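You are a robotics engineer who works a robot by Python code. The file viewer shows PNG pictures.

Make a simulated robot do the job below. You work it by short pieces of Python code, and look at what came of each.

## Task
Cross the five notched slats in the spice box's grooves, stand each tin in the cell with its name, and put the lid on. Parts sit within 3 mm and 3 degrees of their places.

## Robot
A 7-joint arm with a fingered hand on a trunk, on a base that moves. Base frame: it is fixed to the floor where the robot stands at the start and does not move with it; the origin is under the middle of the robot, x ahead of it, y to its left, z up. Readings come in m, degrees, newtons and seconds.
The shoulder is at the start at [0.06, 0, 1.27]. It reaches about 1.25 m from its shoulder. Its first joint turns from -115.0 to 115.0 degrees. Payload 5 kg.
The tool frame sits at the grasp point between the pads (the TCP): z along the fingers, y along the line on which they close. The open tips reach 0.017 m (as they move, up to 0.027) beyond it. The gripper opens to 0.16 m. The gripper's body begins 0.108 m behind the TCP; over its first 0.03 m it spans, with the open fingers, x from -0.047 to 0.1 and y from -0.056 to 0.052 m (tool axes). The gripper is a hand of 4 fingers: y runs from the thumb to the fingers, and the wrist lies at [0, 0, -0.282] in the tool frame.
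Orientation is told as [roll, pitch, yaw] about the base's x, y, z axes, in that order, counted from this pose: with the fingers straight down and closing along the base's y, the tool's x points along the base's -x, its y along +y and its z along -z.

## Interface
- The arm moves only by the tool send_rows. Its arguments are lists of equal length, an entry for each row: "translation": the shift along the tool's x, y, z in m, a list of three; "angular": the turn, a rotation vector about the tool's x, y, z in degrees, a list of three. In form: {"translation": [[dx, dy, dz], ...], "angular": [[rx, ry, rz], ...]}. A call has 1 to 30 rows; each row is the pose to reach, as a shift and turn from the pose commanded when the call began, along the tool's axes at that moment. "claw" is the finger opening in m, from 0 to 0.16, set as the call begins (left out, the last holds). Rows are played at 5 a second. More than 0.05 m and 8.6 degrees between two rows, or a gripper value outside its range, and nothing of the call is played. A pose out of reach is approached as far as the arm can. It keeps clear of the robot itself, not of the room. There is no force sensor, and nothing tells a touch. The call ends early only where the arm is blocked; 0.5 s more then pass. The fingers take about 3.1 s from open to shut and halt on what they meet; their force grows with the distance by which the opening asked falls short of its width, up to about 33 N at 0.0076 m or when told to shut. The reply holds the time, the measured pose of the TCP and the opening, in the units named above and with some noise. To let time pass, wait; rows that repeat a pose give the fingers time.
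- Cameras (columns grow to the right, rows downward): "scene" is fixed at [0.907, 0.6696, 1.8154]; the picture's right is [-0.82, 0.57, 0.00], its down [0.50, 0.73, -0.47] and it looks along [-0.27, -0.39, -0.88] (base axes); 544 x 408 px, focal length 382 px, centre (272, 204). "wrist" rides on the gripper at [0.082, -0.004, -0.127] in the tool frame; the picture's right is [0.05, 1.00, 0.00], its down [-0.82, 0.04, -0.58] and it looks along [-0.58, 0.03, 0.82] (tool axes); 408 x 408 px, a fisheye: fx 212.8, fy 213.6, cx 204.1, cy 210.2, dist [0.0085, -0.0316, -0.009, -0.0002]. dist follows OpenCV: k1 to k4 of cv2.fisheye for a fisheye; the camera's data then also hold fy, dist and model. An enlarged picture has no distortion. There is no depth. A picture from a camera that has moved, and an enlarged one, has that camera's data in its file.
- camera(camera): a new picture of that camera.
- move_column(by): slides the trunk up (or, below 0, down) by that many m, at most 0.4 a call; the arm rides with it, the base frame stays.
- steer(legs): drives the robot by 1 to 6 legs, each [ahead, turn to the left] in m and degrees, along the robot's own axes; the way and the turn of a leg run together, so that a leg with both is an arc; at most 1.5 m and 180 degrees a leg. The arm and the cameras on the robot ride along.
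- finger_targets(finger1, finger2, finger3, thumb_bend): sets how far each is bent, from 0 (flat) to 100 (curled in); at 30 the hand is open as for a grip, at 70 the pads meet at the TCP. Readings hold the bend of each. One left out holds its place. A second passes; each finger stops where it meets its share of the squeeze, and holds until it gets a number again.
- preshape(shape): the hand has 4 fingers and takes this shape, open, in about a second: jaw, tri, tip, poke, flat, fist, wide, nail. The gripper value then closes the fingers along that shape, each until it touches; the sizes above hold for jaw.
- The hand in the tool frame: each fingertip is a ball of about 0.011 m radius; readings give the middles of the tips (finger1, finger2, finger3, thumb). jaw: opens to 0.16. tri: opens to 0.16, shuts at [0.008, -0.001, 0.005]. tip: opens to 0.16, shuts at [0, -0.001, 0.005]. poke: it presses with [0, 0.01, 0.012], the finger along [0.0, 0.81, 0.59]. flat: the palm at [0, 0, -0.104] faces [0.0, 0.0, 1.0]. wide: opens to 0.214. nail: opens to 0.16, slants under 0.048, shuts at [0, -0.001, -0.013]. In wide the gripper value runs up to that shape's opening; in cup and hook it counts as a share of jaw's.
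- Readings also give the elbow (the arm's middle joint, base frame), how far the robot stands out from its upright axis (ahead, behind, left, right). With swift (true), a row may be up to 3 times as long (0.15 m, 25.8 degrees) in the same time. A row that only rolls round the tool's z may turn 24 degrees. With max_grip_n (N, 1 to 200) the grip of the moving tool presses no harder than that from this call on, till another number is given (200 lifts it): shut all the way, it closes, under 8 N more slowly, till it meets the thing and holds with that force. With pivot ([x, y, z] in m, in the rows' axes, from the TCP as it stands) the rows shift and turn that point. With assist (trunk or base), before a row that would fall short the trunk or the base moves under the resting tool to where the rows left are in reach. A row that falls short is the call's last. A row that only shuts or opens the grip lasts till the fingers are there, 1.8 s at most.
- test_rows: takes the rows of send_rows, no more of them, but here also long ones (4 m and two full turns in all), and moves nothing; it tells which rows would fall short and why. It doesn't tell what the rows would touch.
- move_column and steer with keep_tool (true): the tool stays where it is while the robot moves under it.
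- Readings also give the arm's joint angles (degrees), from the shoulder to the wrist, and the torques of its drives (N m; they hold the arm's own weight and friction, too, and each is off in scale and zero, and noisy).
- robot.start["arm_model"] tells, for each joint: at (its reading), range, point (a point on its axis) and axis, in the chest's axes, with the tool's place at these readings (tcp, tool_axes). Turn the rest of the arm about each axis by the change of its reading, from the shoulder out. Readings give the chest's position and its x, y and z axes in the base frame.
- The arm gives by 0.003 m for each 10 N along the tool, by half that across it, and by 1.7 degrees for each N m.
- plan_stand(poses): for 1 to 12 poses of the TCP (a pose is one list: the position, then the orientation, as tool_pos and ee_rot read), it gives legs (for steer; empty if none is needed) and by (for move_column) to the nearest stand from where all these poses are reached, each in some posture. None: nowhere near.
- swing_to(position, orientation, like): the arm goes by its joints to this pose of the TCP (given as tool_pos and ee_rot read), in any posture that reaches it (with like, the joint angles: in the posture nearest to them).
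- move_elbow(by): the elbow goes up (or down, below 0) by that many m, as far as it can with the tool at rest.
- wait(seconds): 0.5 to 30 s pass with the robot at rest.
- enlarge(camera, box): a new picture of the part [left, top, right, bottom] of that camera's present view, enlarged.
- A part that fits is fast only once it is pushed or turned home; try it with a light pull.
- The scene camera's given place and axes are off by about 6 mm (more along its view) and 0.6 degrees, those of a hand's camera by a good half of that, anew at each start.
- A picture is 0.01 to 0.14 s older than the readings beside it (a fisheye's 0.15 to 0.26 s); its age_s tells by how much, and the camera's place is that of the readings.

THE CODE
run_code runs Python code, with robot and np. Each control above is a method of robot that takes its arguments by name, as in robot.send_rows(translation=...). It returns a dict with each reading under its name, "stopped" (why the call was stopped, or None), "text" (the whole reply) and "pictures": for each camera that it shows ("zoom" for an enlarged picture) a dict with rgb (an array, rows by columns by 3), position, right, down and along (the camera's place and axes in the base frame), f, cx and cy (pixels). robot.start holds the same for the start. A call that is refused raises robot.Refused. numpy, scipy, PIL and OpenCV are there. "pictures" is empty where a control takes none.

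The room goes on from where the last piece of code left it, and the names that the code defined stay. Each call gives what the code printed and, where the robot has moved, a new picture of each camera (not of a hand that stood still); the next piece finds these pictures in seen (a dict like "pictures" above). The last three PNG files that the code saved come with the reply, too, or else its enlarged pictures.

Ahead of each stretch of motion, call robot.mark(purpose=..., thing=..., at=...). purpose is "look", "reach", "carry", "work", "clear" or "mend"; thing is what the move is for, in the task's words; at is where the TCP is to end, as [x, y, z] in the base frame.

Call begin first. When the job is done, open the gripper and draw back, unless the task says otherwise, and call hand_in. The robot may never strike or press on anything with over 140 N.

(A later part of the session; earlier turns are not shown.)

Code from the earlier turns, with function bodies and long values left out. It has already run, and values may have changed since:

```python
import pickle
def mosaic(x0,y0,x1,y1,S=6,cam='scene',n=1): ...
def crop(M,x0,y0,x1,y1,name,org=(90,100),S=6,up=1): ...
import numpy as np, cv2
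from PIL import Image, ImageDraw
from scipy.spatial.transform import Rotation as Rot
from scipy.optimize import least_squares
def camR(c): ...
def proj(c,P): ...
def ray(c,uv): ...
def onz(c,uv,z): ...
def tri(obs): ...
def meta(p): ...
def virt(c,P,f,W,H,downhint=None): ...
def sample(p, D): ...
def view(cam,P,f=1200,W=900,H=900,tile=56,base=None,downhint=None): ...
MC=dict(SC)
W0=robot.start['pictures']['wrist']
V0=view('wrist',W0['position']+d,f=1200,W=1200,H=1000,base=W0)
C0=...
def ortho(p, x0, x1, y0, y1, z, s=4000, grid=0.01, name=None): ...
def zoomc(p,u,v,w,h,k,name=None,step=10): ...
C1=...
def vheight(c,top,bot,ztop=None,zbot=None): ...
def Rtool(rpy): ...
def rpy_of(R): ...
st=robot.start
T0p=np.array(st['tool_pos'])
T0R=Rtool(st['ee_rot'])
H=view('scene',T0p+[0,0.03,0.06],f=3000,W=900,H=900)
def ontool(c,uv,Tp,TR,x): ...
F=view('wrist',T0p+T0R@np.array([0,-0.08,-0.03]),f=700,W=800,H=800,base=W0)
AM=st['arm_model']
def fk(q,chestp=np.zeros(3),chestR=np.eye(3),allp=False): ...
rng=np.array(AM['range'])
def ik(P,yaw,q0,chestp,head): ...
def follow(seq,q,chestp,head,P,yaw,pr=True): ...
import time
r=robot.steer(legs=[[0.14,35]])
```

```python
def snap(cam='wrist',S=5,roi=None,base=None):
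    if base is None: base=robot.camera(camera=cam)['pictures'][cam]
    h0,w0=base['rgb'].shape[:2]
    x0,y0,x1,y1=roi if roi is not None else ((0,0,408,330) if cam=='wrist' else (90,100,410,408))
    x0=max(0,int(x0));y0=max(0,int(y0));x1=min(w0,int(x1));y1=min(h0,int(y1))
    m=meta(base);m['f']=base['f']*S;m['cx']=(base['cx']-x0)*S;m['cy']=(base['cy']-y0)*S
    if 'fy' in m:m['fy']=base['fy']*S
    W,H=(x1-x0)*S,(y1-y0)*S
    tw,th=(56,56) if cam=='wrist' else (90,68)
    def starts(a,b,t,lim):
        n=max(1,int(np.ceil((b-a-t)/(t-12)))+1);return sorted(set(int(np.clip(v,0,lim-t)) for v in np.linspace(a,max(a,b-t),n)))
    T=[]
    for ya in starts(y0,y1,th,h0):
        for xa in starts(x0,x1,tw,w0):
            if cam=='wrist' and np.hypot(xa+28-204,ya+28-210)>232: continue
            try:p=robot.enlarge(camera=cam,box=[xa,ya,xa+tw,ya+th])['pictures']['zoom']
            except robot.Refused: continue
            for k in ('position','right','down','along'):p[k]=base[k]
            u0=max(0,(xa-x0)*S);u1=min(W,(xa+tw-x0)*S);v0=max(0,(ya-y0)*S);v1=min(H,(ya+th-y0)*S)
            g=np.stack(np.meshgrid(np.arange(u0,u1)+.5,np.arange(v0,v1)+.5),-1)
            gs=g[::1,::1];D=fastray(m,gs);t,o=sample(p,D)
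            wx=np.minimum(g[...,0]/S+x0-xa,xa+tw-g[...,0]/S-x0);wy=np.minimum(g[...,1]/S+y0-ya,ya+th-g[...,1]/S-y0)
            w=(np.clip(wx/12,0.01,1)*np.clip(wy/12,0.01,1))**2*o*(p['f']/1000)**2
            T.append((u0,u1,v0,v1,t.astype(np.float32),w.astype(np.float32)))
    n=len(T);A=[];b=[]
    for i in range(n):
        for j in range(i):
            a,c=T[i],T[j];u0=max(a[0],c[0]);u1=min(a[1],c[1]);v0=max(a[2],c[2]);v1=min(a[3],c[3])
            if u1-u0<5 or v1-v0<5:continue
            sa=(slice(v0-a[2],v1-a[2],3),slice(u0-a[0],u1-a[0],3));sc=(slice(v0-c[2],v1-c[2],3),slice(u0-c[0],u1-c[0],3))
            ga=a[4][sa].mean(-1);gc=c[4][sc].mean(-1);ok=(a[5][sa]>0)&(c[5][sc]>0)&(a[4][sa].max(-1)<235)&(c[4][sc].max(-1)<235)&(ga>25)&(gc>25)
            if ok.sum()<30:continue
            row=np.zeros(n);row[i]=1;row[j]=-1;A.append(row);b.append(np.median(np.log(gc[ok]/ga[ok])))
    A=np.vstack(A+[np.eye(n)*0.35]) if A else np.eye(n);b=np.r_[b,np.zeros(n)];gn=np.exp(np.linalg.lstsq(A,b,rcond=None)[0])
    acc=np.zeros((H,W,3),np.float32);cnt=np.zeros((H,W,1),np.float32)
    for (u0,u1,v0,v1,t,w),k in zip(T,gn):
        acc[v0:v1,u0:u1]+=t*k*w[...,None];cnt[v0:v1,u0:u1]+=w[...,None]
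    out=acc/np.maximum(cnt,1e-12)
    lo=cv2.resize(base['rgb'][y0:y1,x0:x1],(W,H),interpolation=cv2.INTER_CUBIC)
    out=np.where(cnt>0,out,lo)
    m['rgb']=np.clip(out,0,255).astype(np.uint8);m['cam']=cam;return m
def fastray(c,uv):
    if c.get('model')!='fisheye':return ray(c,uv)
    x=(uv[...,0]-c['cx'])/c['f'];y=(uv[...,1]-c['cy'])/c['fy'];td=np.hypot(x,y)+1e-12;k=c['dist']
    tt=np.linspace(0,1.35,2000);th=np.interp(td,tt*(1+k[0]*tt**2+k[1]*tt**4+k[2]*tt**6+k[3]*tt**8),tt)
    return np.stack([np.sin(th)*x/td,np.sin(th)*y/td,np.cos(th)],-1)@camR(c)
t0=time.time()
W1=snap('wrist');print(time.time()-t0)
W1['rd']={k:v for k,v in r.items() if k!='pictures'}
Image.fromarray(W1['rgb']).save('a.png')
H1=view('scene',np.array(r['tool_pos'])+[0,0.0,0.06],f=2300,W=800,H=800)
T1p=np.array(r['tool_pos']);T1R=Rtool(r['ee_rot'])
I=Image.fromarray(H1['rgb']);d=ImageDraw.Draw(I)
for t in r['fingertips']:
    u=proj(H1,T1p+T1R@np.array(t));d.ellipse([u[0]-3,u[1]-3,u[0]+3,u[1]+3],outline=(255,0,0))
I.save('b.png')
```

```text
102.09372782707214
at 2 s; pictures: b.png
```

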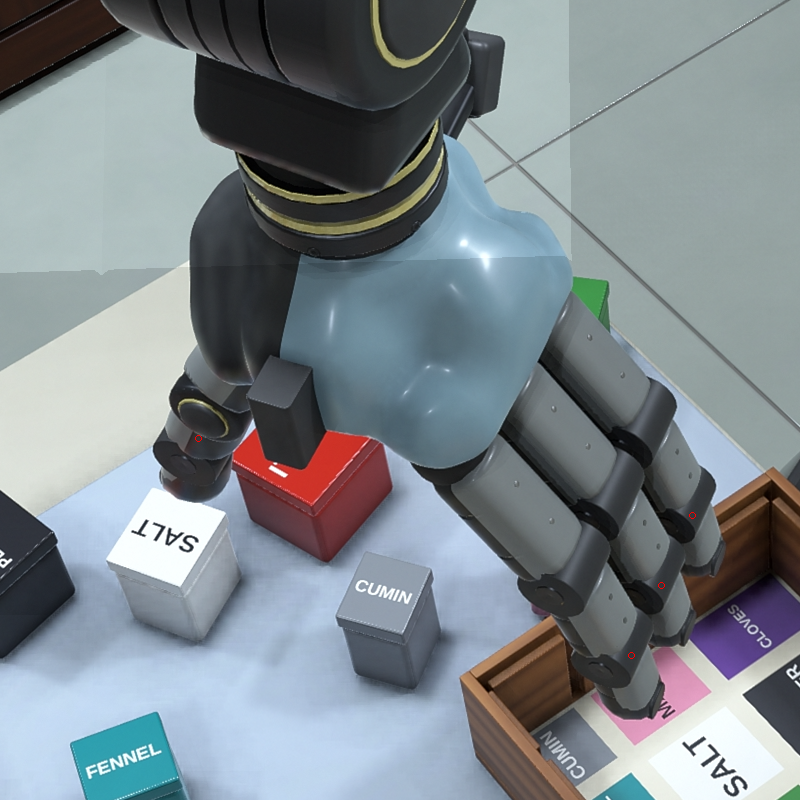

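View /workdir/runs/start0/a.png

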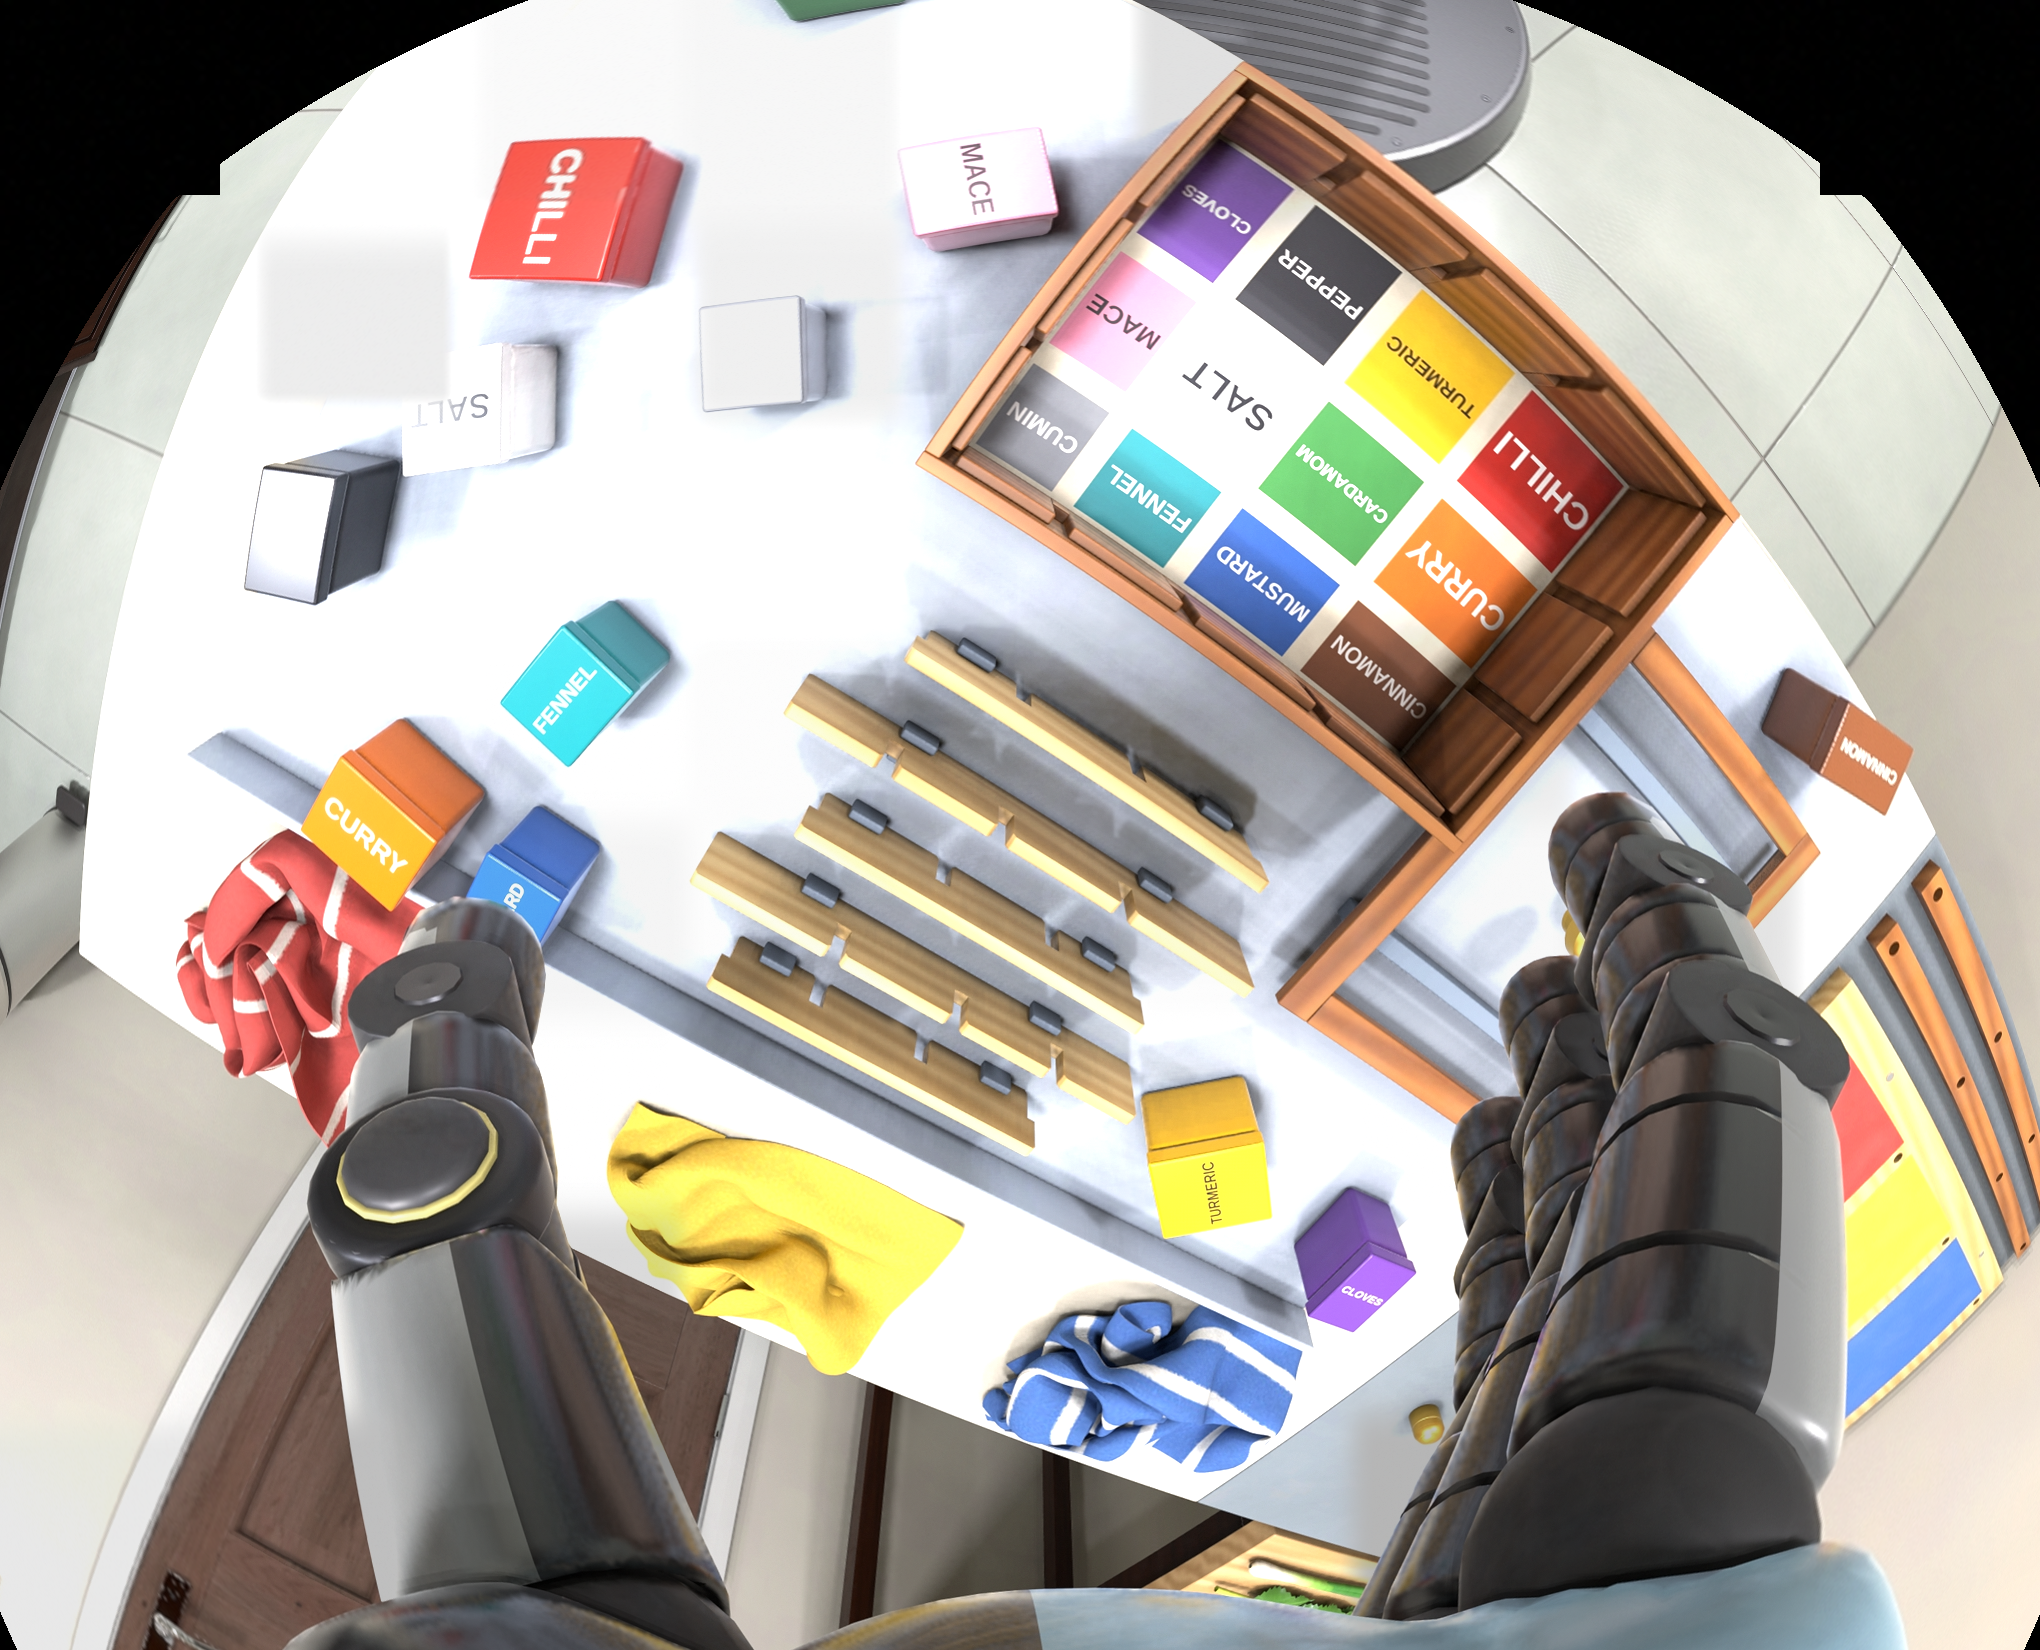

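```python
lib2=r'''
def adj(c,cal,nz=None):
    """camera with a correction: cal = rot(deg, camera axes) + shift (mm, camera axes); nz = pose noise about the TCP, base axes"""
    R=camR(c);o=dict(c)
    pos=np.array(c['position'])+R.T@(np.array(cal[3:6])/1000)
    Rn=(R.T@Rot.from_rotvec(np.radians(cal[:3])).as_matrix()).T
    if nz is not None:
        Q=Rot.from_rotvec(np.radians(nz[:3])).as_matrix();tcp=np.array(c['position'])+R.T@TCPC
        pos=tcp+Q@(pos-tcp)+np.array(nz[3:6])/1000;Rn=Rn@Q.T
    o['position']=pos;o['right'],o['down'],o['along']=Rn;return o
'''
exec(lib2);open('lib.py','a').write(lib2)
# nominal mount
for W_,rd in ((W0,st),(W1,W1['rd'])):
    TR=Rtool(rd['ee_rot']);print(TR.T@(W_['position']-np.array(rd['tool_pos'])),(camR(W_)@TR).round(4))
TCPC=camR(W0)@(T0p-W0['position'])
def reax(v,base):
    # express a virtual view's correction in the axes of the real camera
    def f(cal,nz=None):
        b=adj(base,cal,nz);Q=camR(b).T@camR(base);o=dict(v);o['position']=b['position'];o['right'],o['down'],o['along']=camR(v)@Q.T;return o
    return f
PW1={'l1':(1329,402),'l2':(1424,482),'l3':(1358,565),'l4':(1258,484),'b1':(1241,62),'b2':(1739,517),'b3':(1458,850),'b4':(916,462),'ch3':(512,139),'ch1':(643,137),'ch2':(600,283),'ch4':(470,279),'lid':(1307,1022),'s1top_near':(1268,881)}
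CC={**C0,**C1};CC['b1']=((1133,340),(819,280));CC.pop('knob')
names=list(CC)
X0=np.array([tri([(MC,CC[k][0]),(V0,CC[k][1])])[0] for k in names])
fV0=reax(V0,W0)
def res(x):
    cs,cw=x[:6],x[6:12];X=x[12:].reshape(-1,3);r=[]
    r.append((proj(adj(MC,cs),X)-np.array([CC[k][0] for k in names])).ravel()/1.5)
    r.append((proj(fV0(cw),X)-np.array([CC[k][1] for k in names])).ravel()/2)
    idx=[names.index(k) for k in PW1];r.append((proj(adj(W1,cw),X[idx])-np.array(list(PW1.values()))).ravel()/2)
    r.append(cs/[.6,.6,.6,6,6,9]);r.append(cw/[.35,.35,.35,3,3,4])
    z=X[[names.index(k) for k in ('b1','b2','b3','b4')],2];r.append((z-z.mean())/0.0002)
    return np.concatenate(r)
s=least_squares(res,np.r_[np.zeros(12),X0.ravel()],loss='soft_l1',x_scale=np.r_[np.ones(12),np.ones(X0.size)*1e-3])
print(s.x[:12].round(2),np.std(s.fun))
for k,p in zip(names,s.x[12:].reshape(-1,3)):print(k,p.round(4))
CS,CW=s.x[:6].copy(),s.x[6:12].copy()
```

```text
[ 0.08147735 -0.0036     -0.1276424 ] [[ 0.0518  0.9987  0.0011]
 [-0.8163  0.0429 -0.576 ]
 [-0.5753  0.0289  0.8175]]
[ 0.08199866 -0.00407616 -0.12626438] [[ 0.0513  0.9987  0.0025]
 [-0.8148  0.0434 -0.5781]
 [-0.5775  0.0276  0.8159]]
[ 0.63  0.07 -0.11  0.13  0.51  0.1   0.14  0.34 -0.12 -1.36 -0.98 -1.4 ] 1.1487506286555749
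b1 [0.5308 0.1567 0.9327]
b2 [0.5145 0.3928 0.9326]
b3 [0.6904 0.4032 0.9327]
b4 [0.7097 0.169  0.9326]
ca1 [ 0.5534 -0.0298  0.9141]
ca2 [0.5216 0.0028 0.9138]
ca3 [0.5563 0.037  0.9158]
ca4 [0.5882 0.0045 0.9151]
ch1 [0.6622 0.0139 0.9134]
ch2 [0.715  0.0361 0.9128]
ch3 [ 0.6833 -0.0358  0.9133]
ch4 [ 0.7357 -0.0136  0.9133]
l1 [0.5978 0.2695 0.8677]
l2 [0.594  0.3179 0.8666]
l3 [0.6388 0.3219 0.868 ]
l4 [0.6428 0.2721 0.8669]
lid [0.8004 0.431  0.8916]
s1top_near [0.7567 0.3746 0.8987]
s1top_far [0.7629 0.3755 0.9004]
s2top_near [0.7964 0.406  0.899 ]
s2top_far [0.8024 0.4062 0.8995]
s1bot_near [0.7569 0.3708 0.8595]
s2bot_near [0.7965 0.4061 0.8582]
s3top_near [0.8401 0.381  0.8986]
s1ear [0.7569 0.3756 0.8799]
at 2 s; pictures: none, as the robot has not moved
```

```python
LOG=[]
def rd(r): return {k:v for k,v in r.items() if k!='pictures'}
r=robot.move_column(by=-0.13);LOG.append(rd(r));print(r['text'])
```

```text
clock: 4.4
tool_pos: [0.7405, 0.2342, 1.0235]
ee_rot: [0.2, 0.1, 34.8]
finger_gap: 0.16
shape: jaw
bend: [30.0, 30.0, 30.0, 30.0]
fingertips: [[0.0303, 0.0898, 0.006], [-0.0002, 0.0898, 0.0062], [-0.0294, 0.0903, 0.0059], [0.0005, -0.0915, 0.0042]]
joint angles: [41.7, 23.0, 27.5, 112.8, -14.1, 47.5, -96.5]
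joint torques: [-0.67, -28.39, 3.43, -12.54, 0.06, -0.28, -0.07]
elbow: [0.4124, 0.0666, 1.5848]
trunk travel left (down, up): [-0.495, 0.495]
robot x, y, heading: [0.1299, 0.0386, 34.7]
stands out: [0.668, 0.31, 0.35, 0.35]
chest position: [0.1327, 0.0412, 1.1412]
chest axes: [[0.8202, 0.5721, -0.0002], [-0.5721, 0.8202, 0.0002], [0.0003, 0.0, 1.0]]
at 4 s; pictures: scene, wrist
```

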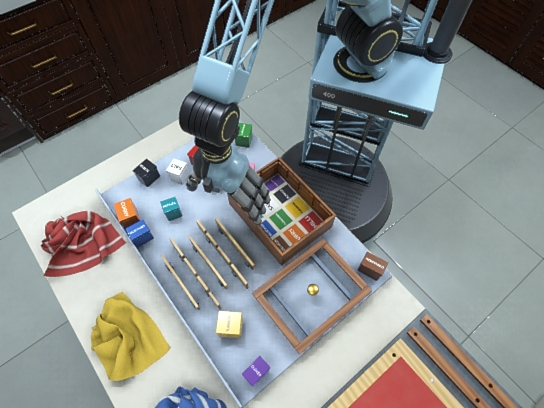

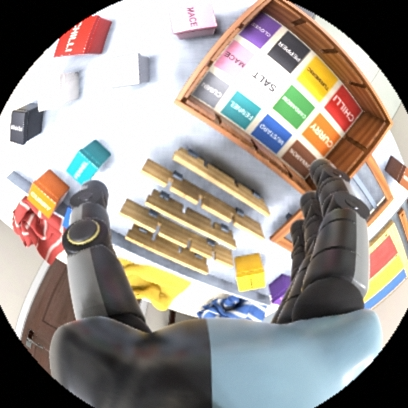

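```python
W2=snap('wrist',roi=(30,0,408,300));W2['rd']=rd(r)
def show(p,name='a.png',k=1.0):
    im=p['rgb'] if isinstance(p,dict) else np.array(p)
    if k!=1: im=cv2.resize(im,None,fx=k,fy=k,interpolation=cv2.INTER_AREA if k<1 else cv2.INTER_CUBIC)
    Image.fromarray(im).save(name)
show(W2,'a.png',0.8)
pickle.dump((MC,V0,W0,W1,W2),open('im/first.pkl','wb'))
```

```text
at 4 s; pictures: a.png
```

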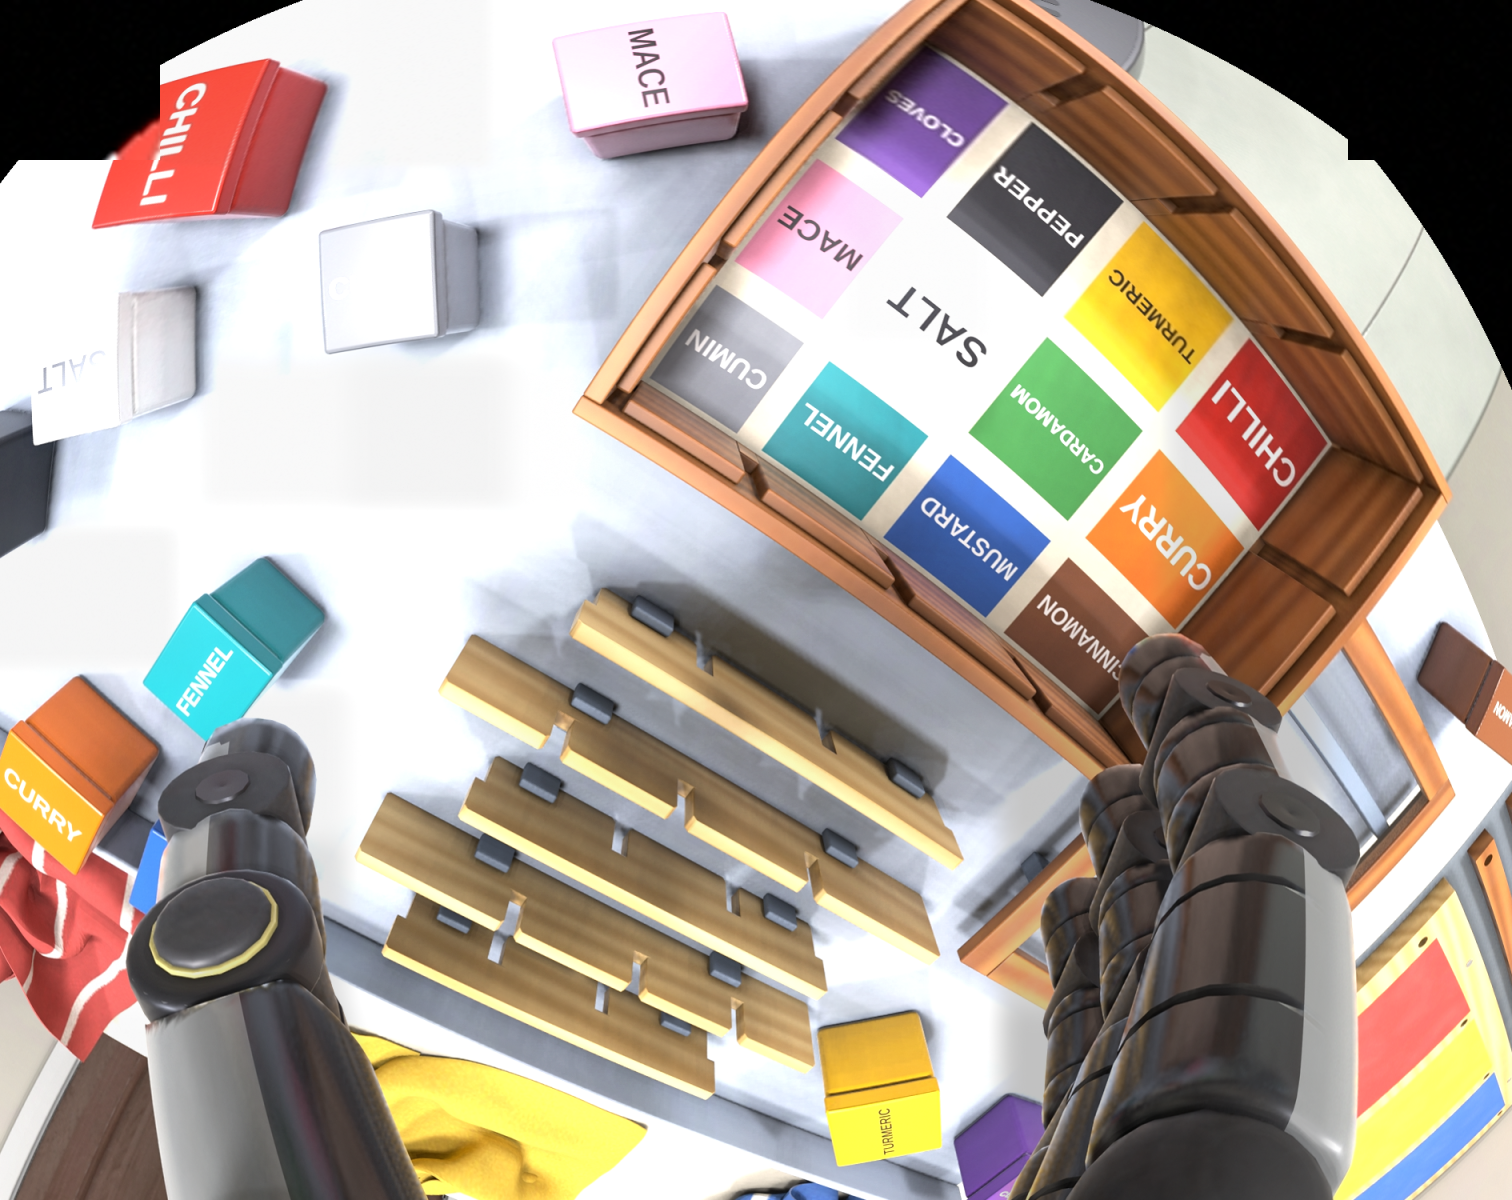

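```python
lib3=r'''
from scipy.ndimage import map_coordinates, gaussian_filter1d
TINS=['cloves','pepper','turmeric','chilli','mace','salt','cardamom','curry','cumin','fennel','mustard','cinnamon']
def pose(p,n):
    R=Rot.from_euler('z',p[n+'.yaw'],degrees=True).as_matrix()
    if p.get(n+'.rx',0) or p.get(n+'.ry',0): R=R@Rot.from_euler('xy',[p.get(n+'.rx',0),p.get(n+'.ry',0)],degrees=True).as_matrix()
    return np.array([p[n+'.x'],p[n+'.y'],p['z0']+p.get(n+'.z',0)]),R
def rect(x0,x1,y0,y1,z):
    c=[[x0,y0,z],[x1,y0,z],[x1,y1,z],[x0,y1,z]];return [[c[i],c[(i+1)%4]] for i in range(4)]
def grid(p):
    c=np.array([p['c%d'%i] for i in range(4)]);r=np.array([p['r%d'%i] for i in range(3)])
    hu=(c.sum()+18)/2;hv=(r.sum()+12)/2
    u0=-hu+np.r_[0,np.cumsum(c+6)[:-1]];v0=-hv+np.r_[0,np.cumsum(r+6)[:-1]]
    return c,r,hu,hv,u0,v0
def geom(p,n):
    """segments and blocks (lo,hi) of a part in its own frame, mm"""
    S=[];B=[]
    if n=='box':   # own x = short way (v), own y = long way (u)
        c,r,hu,hv,u0,v0=grid(p);m=p['lm'];hf=p['hf'];tl=p['tl'];tw=p['tw'];hr=p['hr'];hl=p['hl'];g=p['gw']/2
        for i in range(3):
            for j in range(4):
                if (i,j)!=(1,1):S+=rect(v0[i]+m,v0[i]+r[i]-m,u0[j]+m,u0[j]+c[j]-m,hf)
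        ou,ov=hu+tl+tw,hv+tl+tw;iu,iv=hu+tl,hv+tl
        S+=rect(-ov,ov,-ou,ou,hr)+rect(-iv,iv,-iu,iu,hr)+rect(-ov,ov,-ou,ou,0)
        for a in (-1,1):
            for b in (-1,1): S.append([[a*ov,b*ou,0],[a*ov,b*ou,hr]])
        for a in (-1,1):
            e=[-hu]+[x for j in range(1,4) for x in (u0[j]-3-g,u0[j]-3+g)]+[hu]
            for k in range(4):
                S.append([[a*hv,e[2*k],hl],[a*hv,e[2*k+1],hl]]);S.append([[a*iv,e[2*k],hl],[a*iv,e[2*k+1],hl]])
                B.append(([min(a*hv,a*iv),e[2*k],0],[max(a*hv,a*iv),e[2*k+1],hl]))
            for x in e[1:-1]:S.append([[a*hv,x,hl],[a*hv,x,hf+24]])
            e=[-hv]+[x for j in range(1,3) for x in (v0[j]-3-g,v0[j]-3+g)]+[hv]
            for k in range(3):
                S.append([[e[2*k],a*hu,hl],[e[2*k+1],a*hu,hl]]);S.append([[e[2*k],a*iu,hl],[e[2*k+1],a*iu,hl]])
                B.append(([e[2*k],min(a*hu,a*iu),0],[e[2*k+1],max(a*hu,a*iu),hl]))
            for x in e[1:-1]:S.append([[x,a*hu,hl],[x,a*hu,hf]])
            B.append(([min(a*iv,a*ov),-ou,0],[max(a*iv,a*ov),ou,hr]));B.append(([-ov,min(a*iu,a*ou),0],[ov,max(a*iu,a*ou),hr]))
    elif n[0] in 'LS' and n[1].isdigit():  # own y along the slat, the small cell at -y
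        c,r,hu,hv,u0,v0=grid(p);h=p['hs'];t=p['ts']/2;g=p['nw']/2;bv=0.6
        if n[0]=='L':
            l=p['ll']/2;e=[-l]+[x for j in range(1,4) for x in (u0[j]-3-g,u0[j]-3+g)]+[l]
            for k in range(4):
                B.append(([-t,e[2*k],0],[t,e[2*k+1],h]))
                for a in (-t,t):S.append([[a,e[2*k],h],[a,e[2*k+1],h]])
            B.append(([-t,-l,0],[t,l,h/2]))
            for a in (-t,t):
                S.append([[a,-l,0],[a,l,0]])
                for x in (-l,l):S.append([[a,x,0],[a,x,h]])
                for x in e[1:-1]:S.append([[a,x,h/2],[a,x,h]])
            for x in (-l,l):S.append([[-t,x,0],[t,x,0]]);S.append([[-t,x-np.sign(x)*bv,h-bv],[t,x-np.sign(x)*bv,h-bv]])
        else:
            l=p['ls']/2;l2=p['ls2']/2;e=[-l2]+[x for j in (2,1) for x in (-(v0[j]-3)-g,-(v0[j]-3)+g)]+[l2]
            B.append(([-t,-l,h/2],[t,l,h]))
            for k in range(3):
                B.append(([-t,e[2*k],0],[t,e[2*k+1],h/2]))
                for a in (-t,t):S.append([[a,e[2*k],0],[a,e[2*k+1],0]])
            for a in (-t,t):
                S.append([[a,-l,h],[a,l,h]])
                for x in (-l,l):S.append([[a,x,h/2],[a,x,h]])
                for x in e:S.append([[a,x,0],[a,x,h/2]])
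            for x in (-l,l):S.append([[-t,x-np.sign(x)*bv,h-bv],[t,x-np.sign(x)*bv,h-bv]])
    elif n in TINS:  # own y along the text; the text reads toward -y
        a=p[n+'.a']/2;b=p[n+'.b']/2;h=p['ht'];hl=p['htl'];o=p['tov'];e=0.3
        S+=rect(-a+e,a-e,-b+e,b-e,h-e)+rect(-a,a,-b,b,h-hl)+rect(-a+o+e,a-o-e,-b+o+e,b-o-e,e+p['tb'])
        B.append(([-a+e,-b+e,h-hl],[a-e,b-e,h-e]));B.append(([-a+o+e,-b+o+e,e+p['tb']],[a-o-e,b-o-e,h-hl]))
    elif n=='lid':  # own y the long way
        a=p['lid.a']/2;b=p['lid.b']/2;h=p['lid.h'];w=p['lid.w']
        S+=rect(-a,a,-b,b,0)+rect(-a,a,-b,b,h)+rect(-a+w,a-w,-b+w,b-w,h)
        for s in (-1,1):
            B.append(([min(s*a,s*(a-w)),-b,0],[max(s*a,s*(a-w)),b,h]));B.append(([-a,min(s*b,s*(b-w)),0],[a,max(s*b,s*(b-w)),h]))
    return np.array(S,float),B
def wsegs(p,n):
    o,R=pose(p,n);return (geom(p,n)[0]@R.T+o)/1000
def handcaps(rd):
    Tp=np.array(rd['tool_pos']);TR=Rtool(rd['ee_rot']);C=[]
    for i,t in enumerate(rd['fingertips']):
        t=np.array(t);sg=1 if i<3 else -1;b=np.array([[0.03,0,-0.03,0][i],sg*0.043,-0.115])
        L=np.linalg.norm(t-b);bul=np.sqrt(max(0.131**2-L**2,0))*0.42;d=(t-b)/L;nn=np.array([0,d[2],-d[1]])*sg
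        for s in np.linspace(0,1,14):C.append((Tp+TR@(b+(t-b)*s+nn*bul*4*s*(1-s)),0.0145+0.007*(1-s)))
    return C
def visible(p,objs,view,c,X):
    o=np.array(c['position']);D=X-o;vis=np.ones(len(X),bool);L=np.linalg.norm(D,axis=1)
    for n in objs:
        po,R=pose(p,n);ol=(o*1000-po)@R;Dl=(D*1000)@R;Dl=np.where(abs(Dl)<1e-9,1e-9,Dl)
        for lo,hi in geom(p,n)[1]:
            t1=(np.array(lo)+0.15-ol)/Dl;t2=(np.array(hi)-0.15-ol)/Dl
            tn=np.minimum(t1,t2).max(1);tf=np.maximum(t1,t2).min(1);vis&=~((tn<tf)&(tn<1)&(tf>0))
    if view.get('rd') is not None:
        caps=handcaps(view['rd'])
        if view.get('cam')=='scene':
            Tp=np.array(view['rd']['tool_pos']);TR=Rtool(view['rd']['ee_rot'])
            caps+=[(Tp+TR@np.array([0,0,-z]),0.075) for z in (0.14,0.19,0.25,0.3,0.35)]+[(Tp+TR@np.array([0.08,0,-0.135]),0.03)]
        for cc,rr in caps:
            t=np.clip((D@(cc-o))/L**2,0,1);vis&=np.linalg.norm(o+D*t[:,None]-cc,axis=1)>rr
    if view.get('cam')=='wrist':
        q=D@camR(c).T;vis&=(np.arctan2(q[:,1],q[:,2])<np.radians(28.5))&(q[:,2]/L>np.cos(np.radians(62)))
    return vis
def camof(p,v):
    if v['cam']=='scene':return adj(v,[p['cs%d'%i] for i in range(6)])
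    cal=[p['cw%d'%i] for i in range(6)];nz=[p.get(v['id']+'.n%d'%i,0) for i in range(6)]
    if 'base' in v:
        b=adj(v['base'],cal,nz);Q=camR(b).T@camR(v['base']);o=dict(v);o['position']=b['position'];o['right'],o['down'],o['along']=camR(v)@Q.T;return o
    return adj(v,cal,nz)
def measure(p,v,objs,occl,w,step=2.0,minmag=5,trim=1.5):
    c=camof(p,v);out={}
    if '_f' not in v: v['_f']=cv2.GaussianBlur(v['rgb'].astype(np.float32),(0,0),0.7)
    im=v['_f'];Hh,Ww=im.shape[:2]
    for n in objs:
        S=wsegs(p,n);si=[];tt=[]
        for i,s in enumerate(S):
            L=np.linalg.norm(s[1]-s[0])*1000
            if L<2*trim+1:continue
            k=max(2,min(int((L-2*trim)/step)+1,30));si+=[i]*k;tt+=list(np.linspace(trim/L,1-trim/L,k))
        si=np.array(si);tt=np.array(tt);X=S[si,0]+(S[si,1]-S[si,0])*tt[:,None];T=S[si,1]-S[si,0];T/=np.linalg.norm(T,axis=1)[:,None]
        ok=visible(p,occl,v,c,X);u=proj(c,X);tn=proj(c,X+T*1e-3)-u;ln=np.linalg.norm(tn,axis=1);tn/=ln[:,None]+1e-9
        ok&=(u[:,0]>w+4)&(u[:,1]>w+4)&(u[:,0]<Ww-w-4)&(u[:,1]<Hh-w-4)&(ln>0.25)&((X-c['position'])@c['along']>0)
        if ok.sum()==0:continue
        si,tt,u,tn=si[ok],tt[ok],u[ok],tn[ok];nr=np.stack([-tn[:,1],tn[:,0]],1)
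        s=np.arange(-w-1,w+1.01,0.5);pr=0
        for a in (-1.5,0,1.5):
            q=(u[:,None]+nr[:,None]*s[None,:,None]+tn[:,None]*a-0.5).astype(np.float32);pr=pr+cv2.remap(im,q[...,0],q[...,1],cv2.INTER_LINEAR)/3
        g=np.linalg.norm(gaussian_filter1d(pr,1.2,axis=1,order=1,mode='nearest'),axis=2)*2
        pk=np.zeros_like(g);pk[:,1:-1]=np.where((g[:,1:-1]>=g[:,:-2])&(g[:,1:-1]>g[:,2:]),g[:,1:-1],0)
        sc=np.sqrt(pk)*np.exp(-0.5*(s/(0.7*w))**2);k=np.clip(sc.argmax(1),1,len(s)-2);ii=np.arange(len(k))
        a,b,cc=g[ii,k-1],g[ii,k],g[ii,k+1];d=s[k]+0.25*(a-cc)/np.minimum(a-2*b+cc,-1e-6);ok=(pk[ii,k]>minmag)&(abs(d)<=w)
        if ok.sum():out[n]=dict(si=si[ok],tt=tt[ok],nr=nr[ok],uv=(u+nr*d[:,None])[ok],w=np.clip(b[ok]/20,0.25,1))
    return out
def fit(p,views,free,ws=(8,5,3),prior={},sig=2.5,pr=True,extra=None,**kw):
    """views: list of (picture, parts to fit, parts that hide); free: names; prior: name -> (mean, sd)"""
    p=dict(p)
    for k in free:p.setdefault(k,0.0)
    for w in ws:
        M=[measure(p,v,o,oc,w,**kw) for v,o,oc in views]
        def res(x,parts=False):
            q=dict(p);q.update(zip(free,x));r=[];G={}
            for (v,o,oc),m in zip(views,M):
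                c=camof(q,v)
                for n,e in m.items():
                    if n not in G:G[n]=wsegs(q,n)
                    S=G[n];X=S[e['si'],0]+(S[e['si'],1]-S[e['si'],0])*e['tt'][:,None]
                    d=((proj(c,X)-e['uv'])*e['nr']).sum(1)
                    if parts:r.append((v['id'],n,len(d),round(float(np.median(abs(d))),2)));continue
                    s0=max(0.7,w/4);r.append(np.sign(d)*s0*np.sqrt(np.log1p((d/s0)**2))*e['w']/sig)
            if parts:return r
            r.append(np.array([(q[k]-m)/s for k,(m,s) in prior.items()]));r.append(np.array([(q[k]-p[k])/20 for k in free]))
            if extra:r.append(np.array(extra(q)))
            return np.concatenate(r)
        x=np.array([p[k] for k in free],float)
        for it in range(5):
            r0=res(x)
            if it in (0,2):J=np.stack([(res(x+np.eye(len(x))[i]*0.01)-r0)/0.01 for i in range(len(x))],1)
            dx=-np.linalg.lstsq(J,r0,rcond=None)[0];st_=1
            while st_>0.05 and (res(x+dx*st_)**2).sum()>(r0**2).sum():st_/=2
            if st_>0.05:x=x+dx*st_
        p.update(zip(free,map(float,x)))
    sd=np.sqrt(np.diag(np.linalg.inv(J.T@J)));fit.sd=dict(zip(free,sd));fit.parts=res(x,True);fit.M=M
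    if pr:print(' '.join('%s=%.2f(%.2f)'%(k,p[k],s) for k,s in zip(free,sd)))
    return p
def overlay(p,v,objs,occl=None,name='a.png',k=1.0,box=None,col=(255,0,0)):
    c=camof(p,v);im=v['rgb'];U=[]
    for n in objs:
        S=wsegs(p,n);X=np.concatenate([s[0]+(s[1]-s[0])*np.linspace(0,1,int(np.linalg.norm(s[1]-s[0])/0.0015)+2)[:,None] for s in S])
        ok=visible(p,occl or objs,v,c,X)&((X-c['position'])@c['along']>0);U.append(proj(c,X[ok]))
    U=np.concatenate(U)
    if box=='auto':
        box=[max(0,U[:,0].min()-50),max(0,U[:,1].min()-50),min(im.shape[1],U[:,0].max()+50),min(im.shape[0],U[:,1].max()+50)]
    if box is not None:
        box=[int(b) for b in box];im=im[box[1]:box[3],box[0]:box[2]];U=U-box[:2]
    if k is None:k=min(1300/im.shape[1],1100/im.shape[0],4)
    im=cv2.resize(im,None,fx=k,fy=k,interpolation=cv2.INTER_AREA if k<1 else cv2.INTER_CUBIC).copy()
    for u in U*k:
        x,y=int(u[0]),int(u[1])
        if 0<=x<im.shape[1]-1 and 0<=y<im.shape[0]-1:im[y:y+1+(k>1.5),x:x+1+(k>1.5)]=col
    if name:Image.fromarray(im).save(name)
    return im
'''
exec(lib3);open('lib.py','a').write(lib3)
MC.update(cam='scene',id='M');W1['id']='W1';W2['id']='W2';V0.update(cam='wrist',id='V0',base=meta(W0),rd=rd(st))
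P={'z0':860.,'box.x':611.4,'box.y':280.4,'box.yaw':4.1,'c0':37.6,'c1':45.6,'c2':53.6,'c3':61.6,'r0':57.4,'r1':49.4,'r2':41.4,'lm':2.,'hf':7.,'tl':4.5,'tw':5.,'hr':72.6,'hl':64.,'gw':8.,
   'hs':40.,'ts':6.,'nw':8.,'ll':222.,'ls':167.,'ls2':158.,'ht':53.,'htl':9.,'tov':1.,'tb':0.5}
for i in range(6):P['cs%d'%i]=CS[i];P['cw%d'%i]=CW[i]
overlay(P,MC,['box'],name='a.png',box='auto',k=None);overlay(P,W1,['box'],name='b.png',box='auto',k=None);overlay(P,W2,['box'],name='c.png',box='auto',k=None);
```

```text
at 4 s; pictures: a.png, b.png, c.png
```

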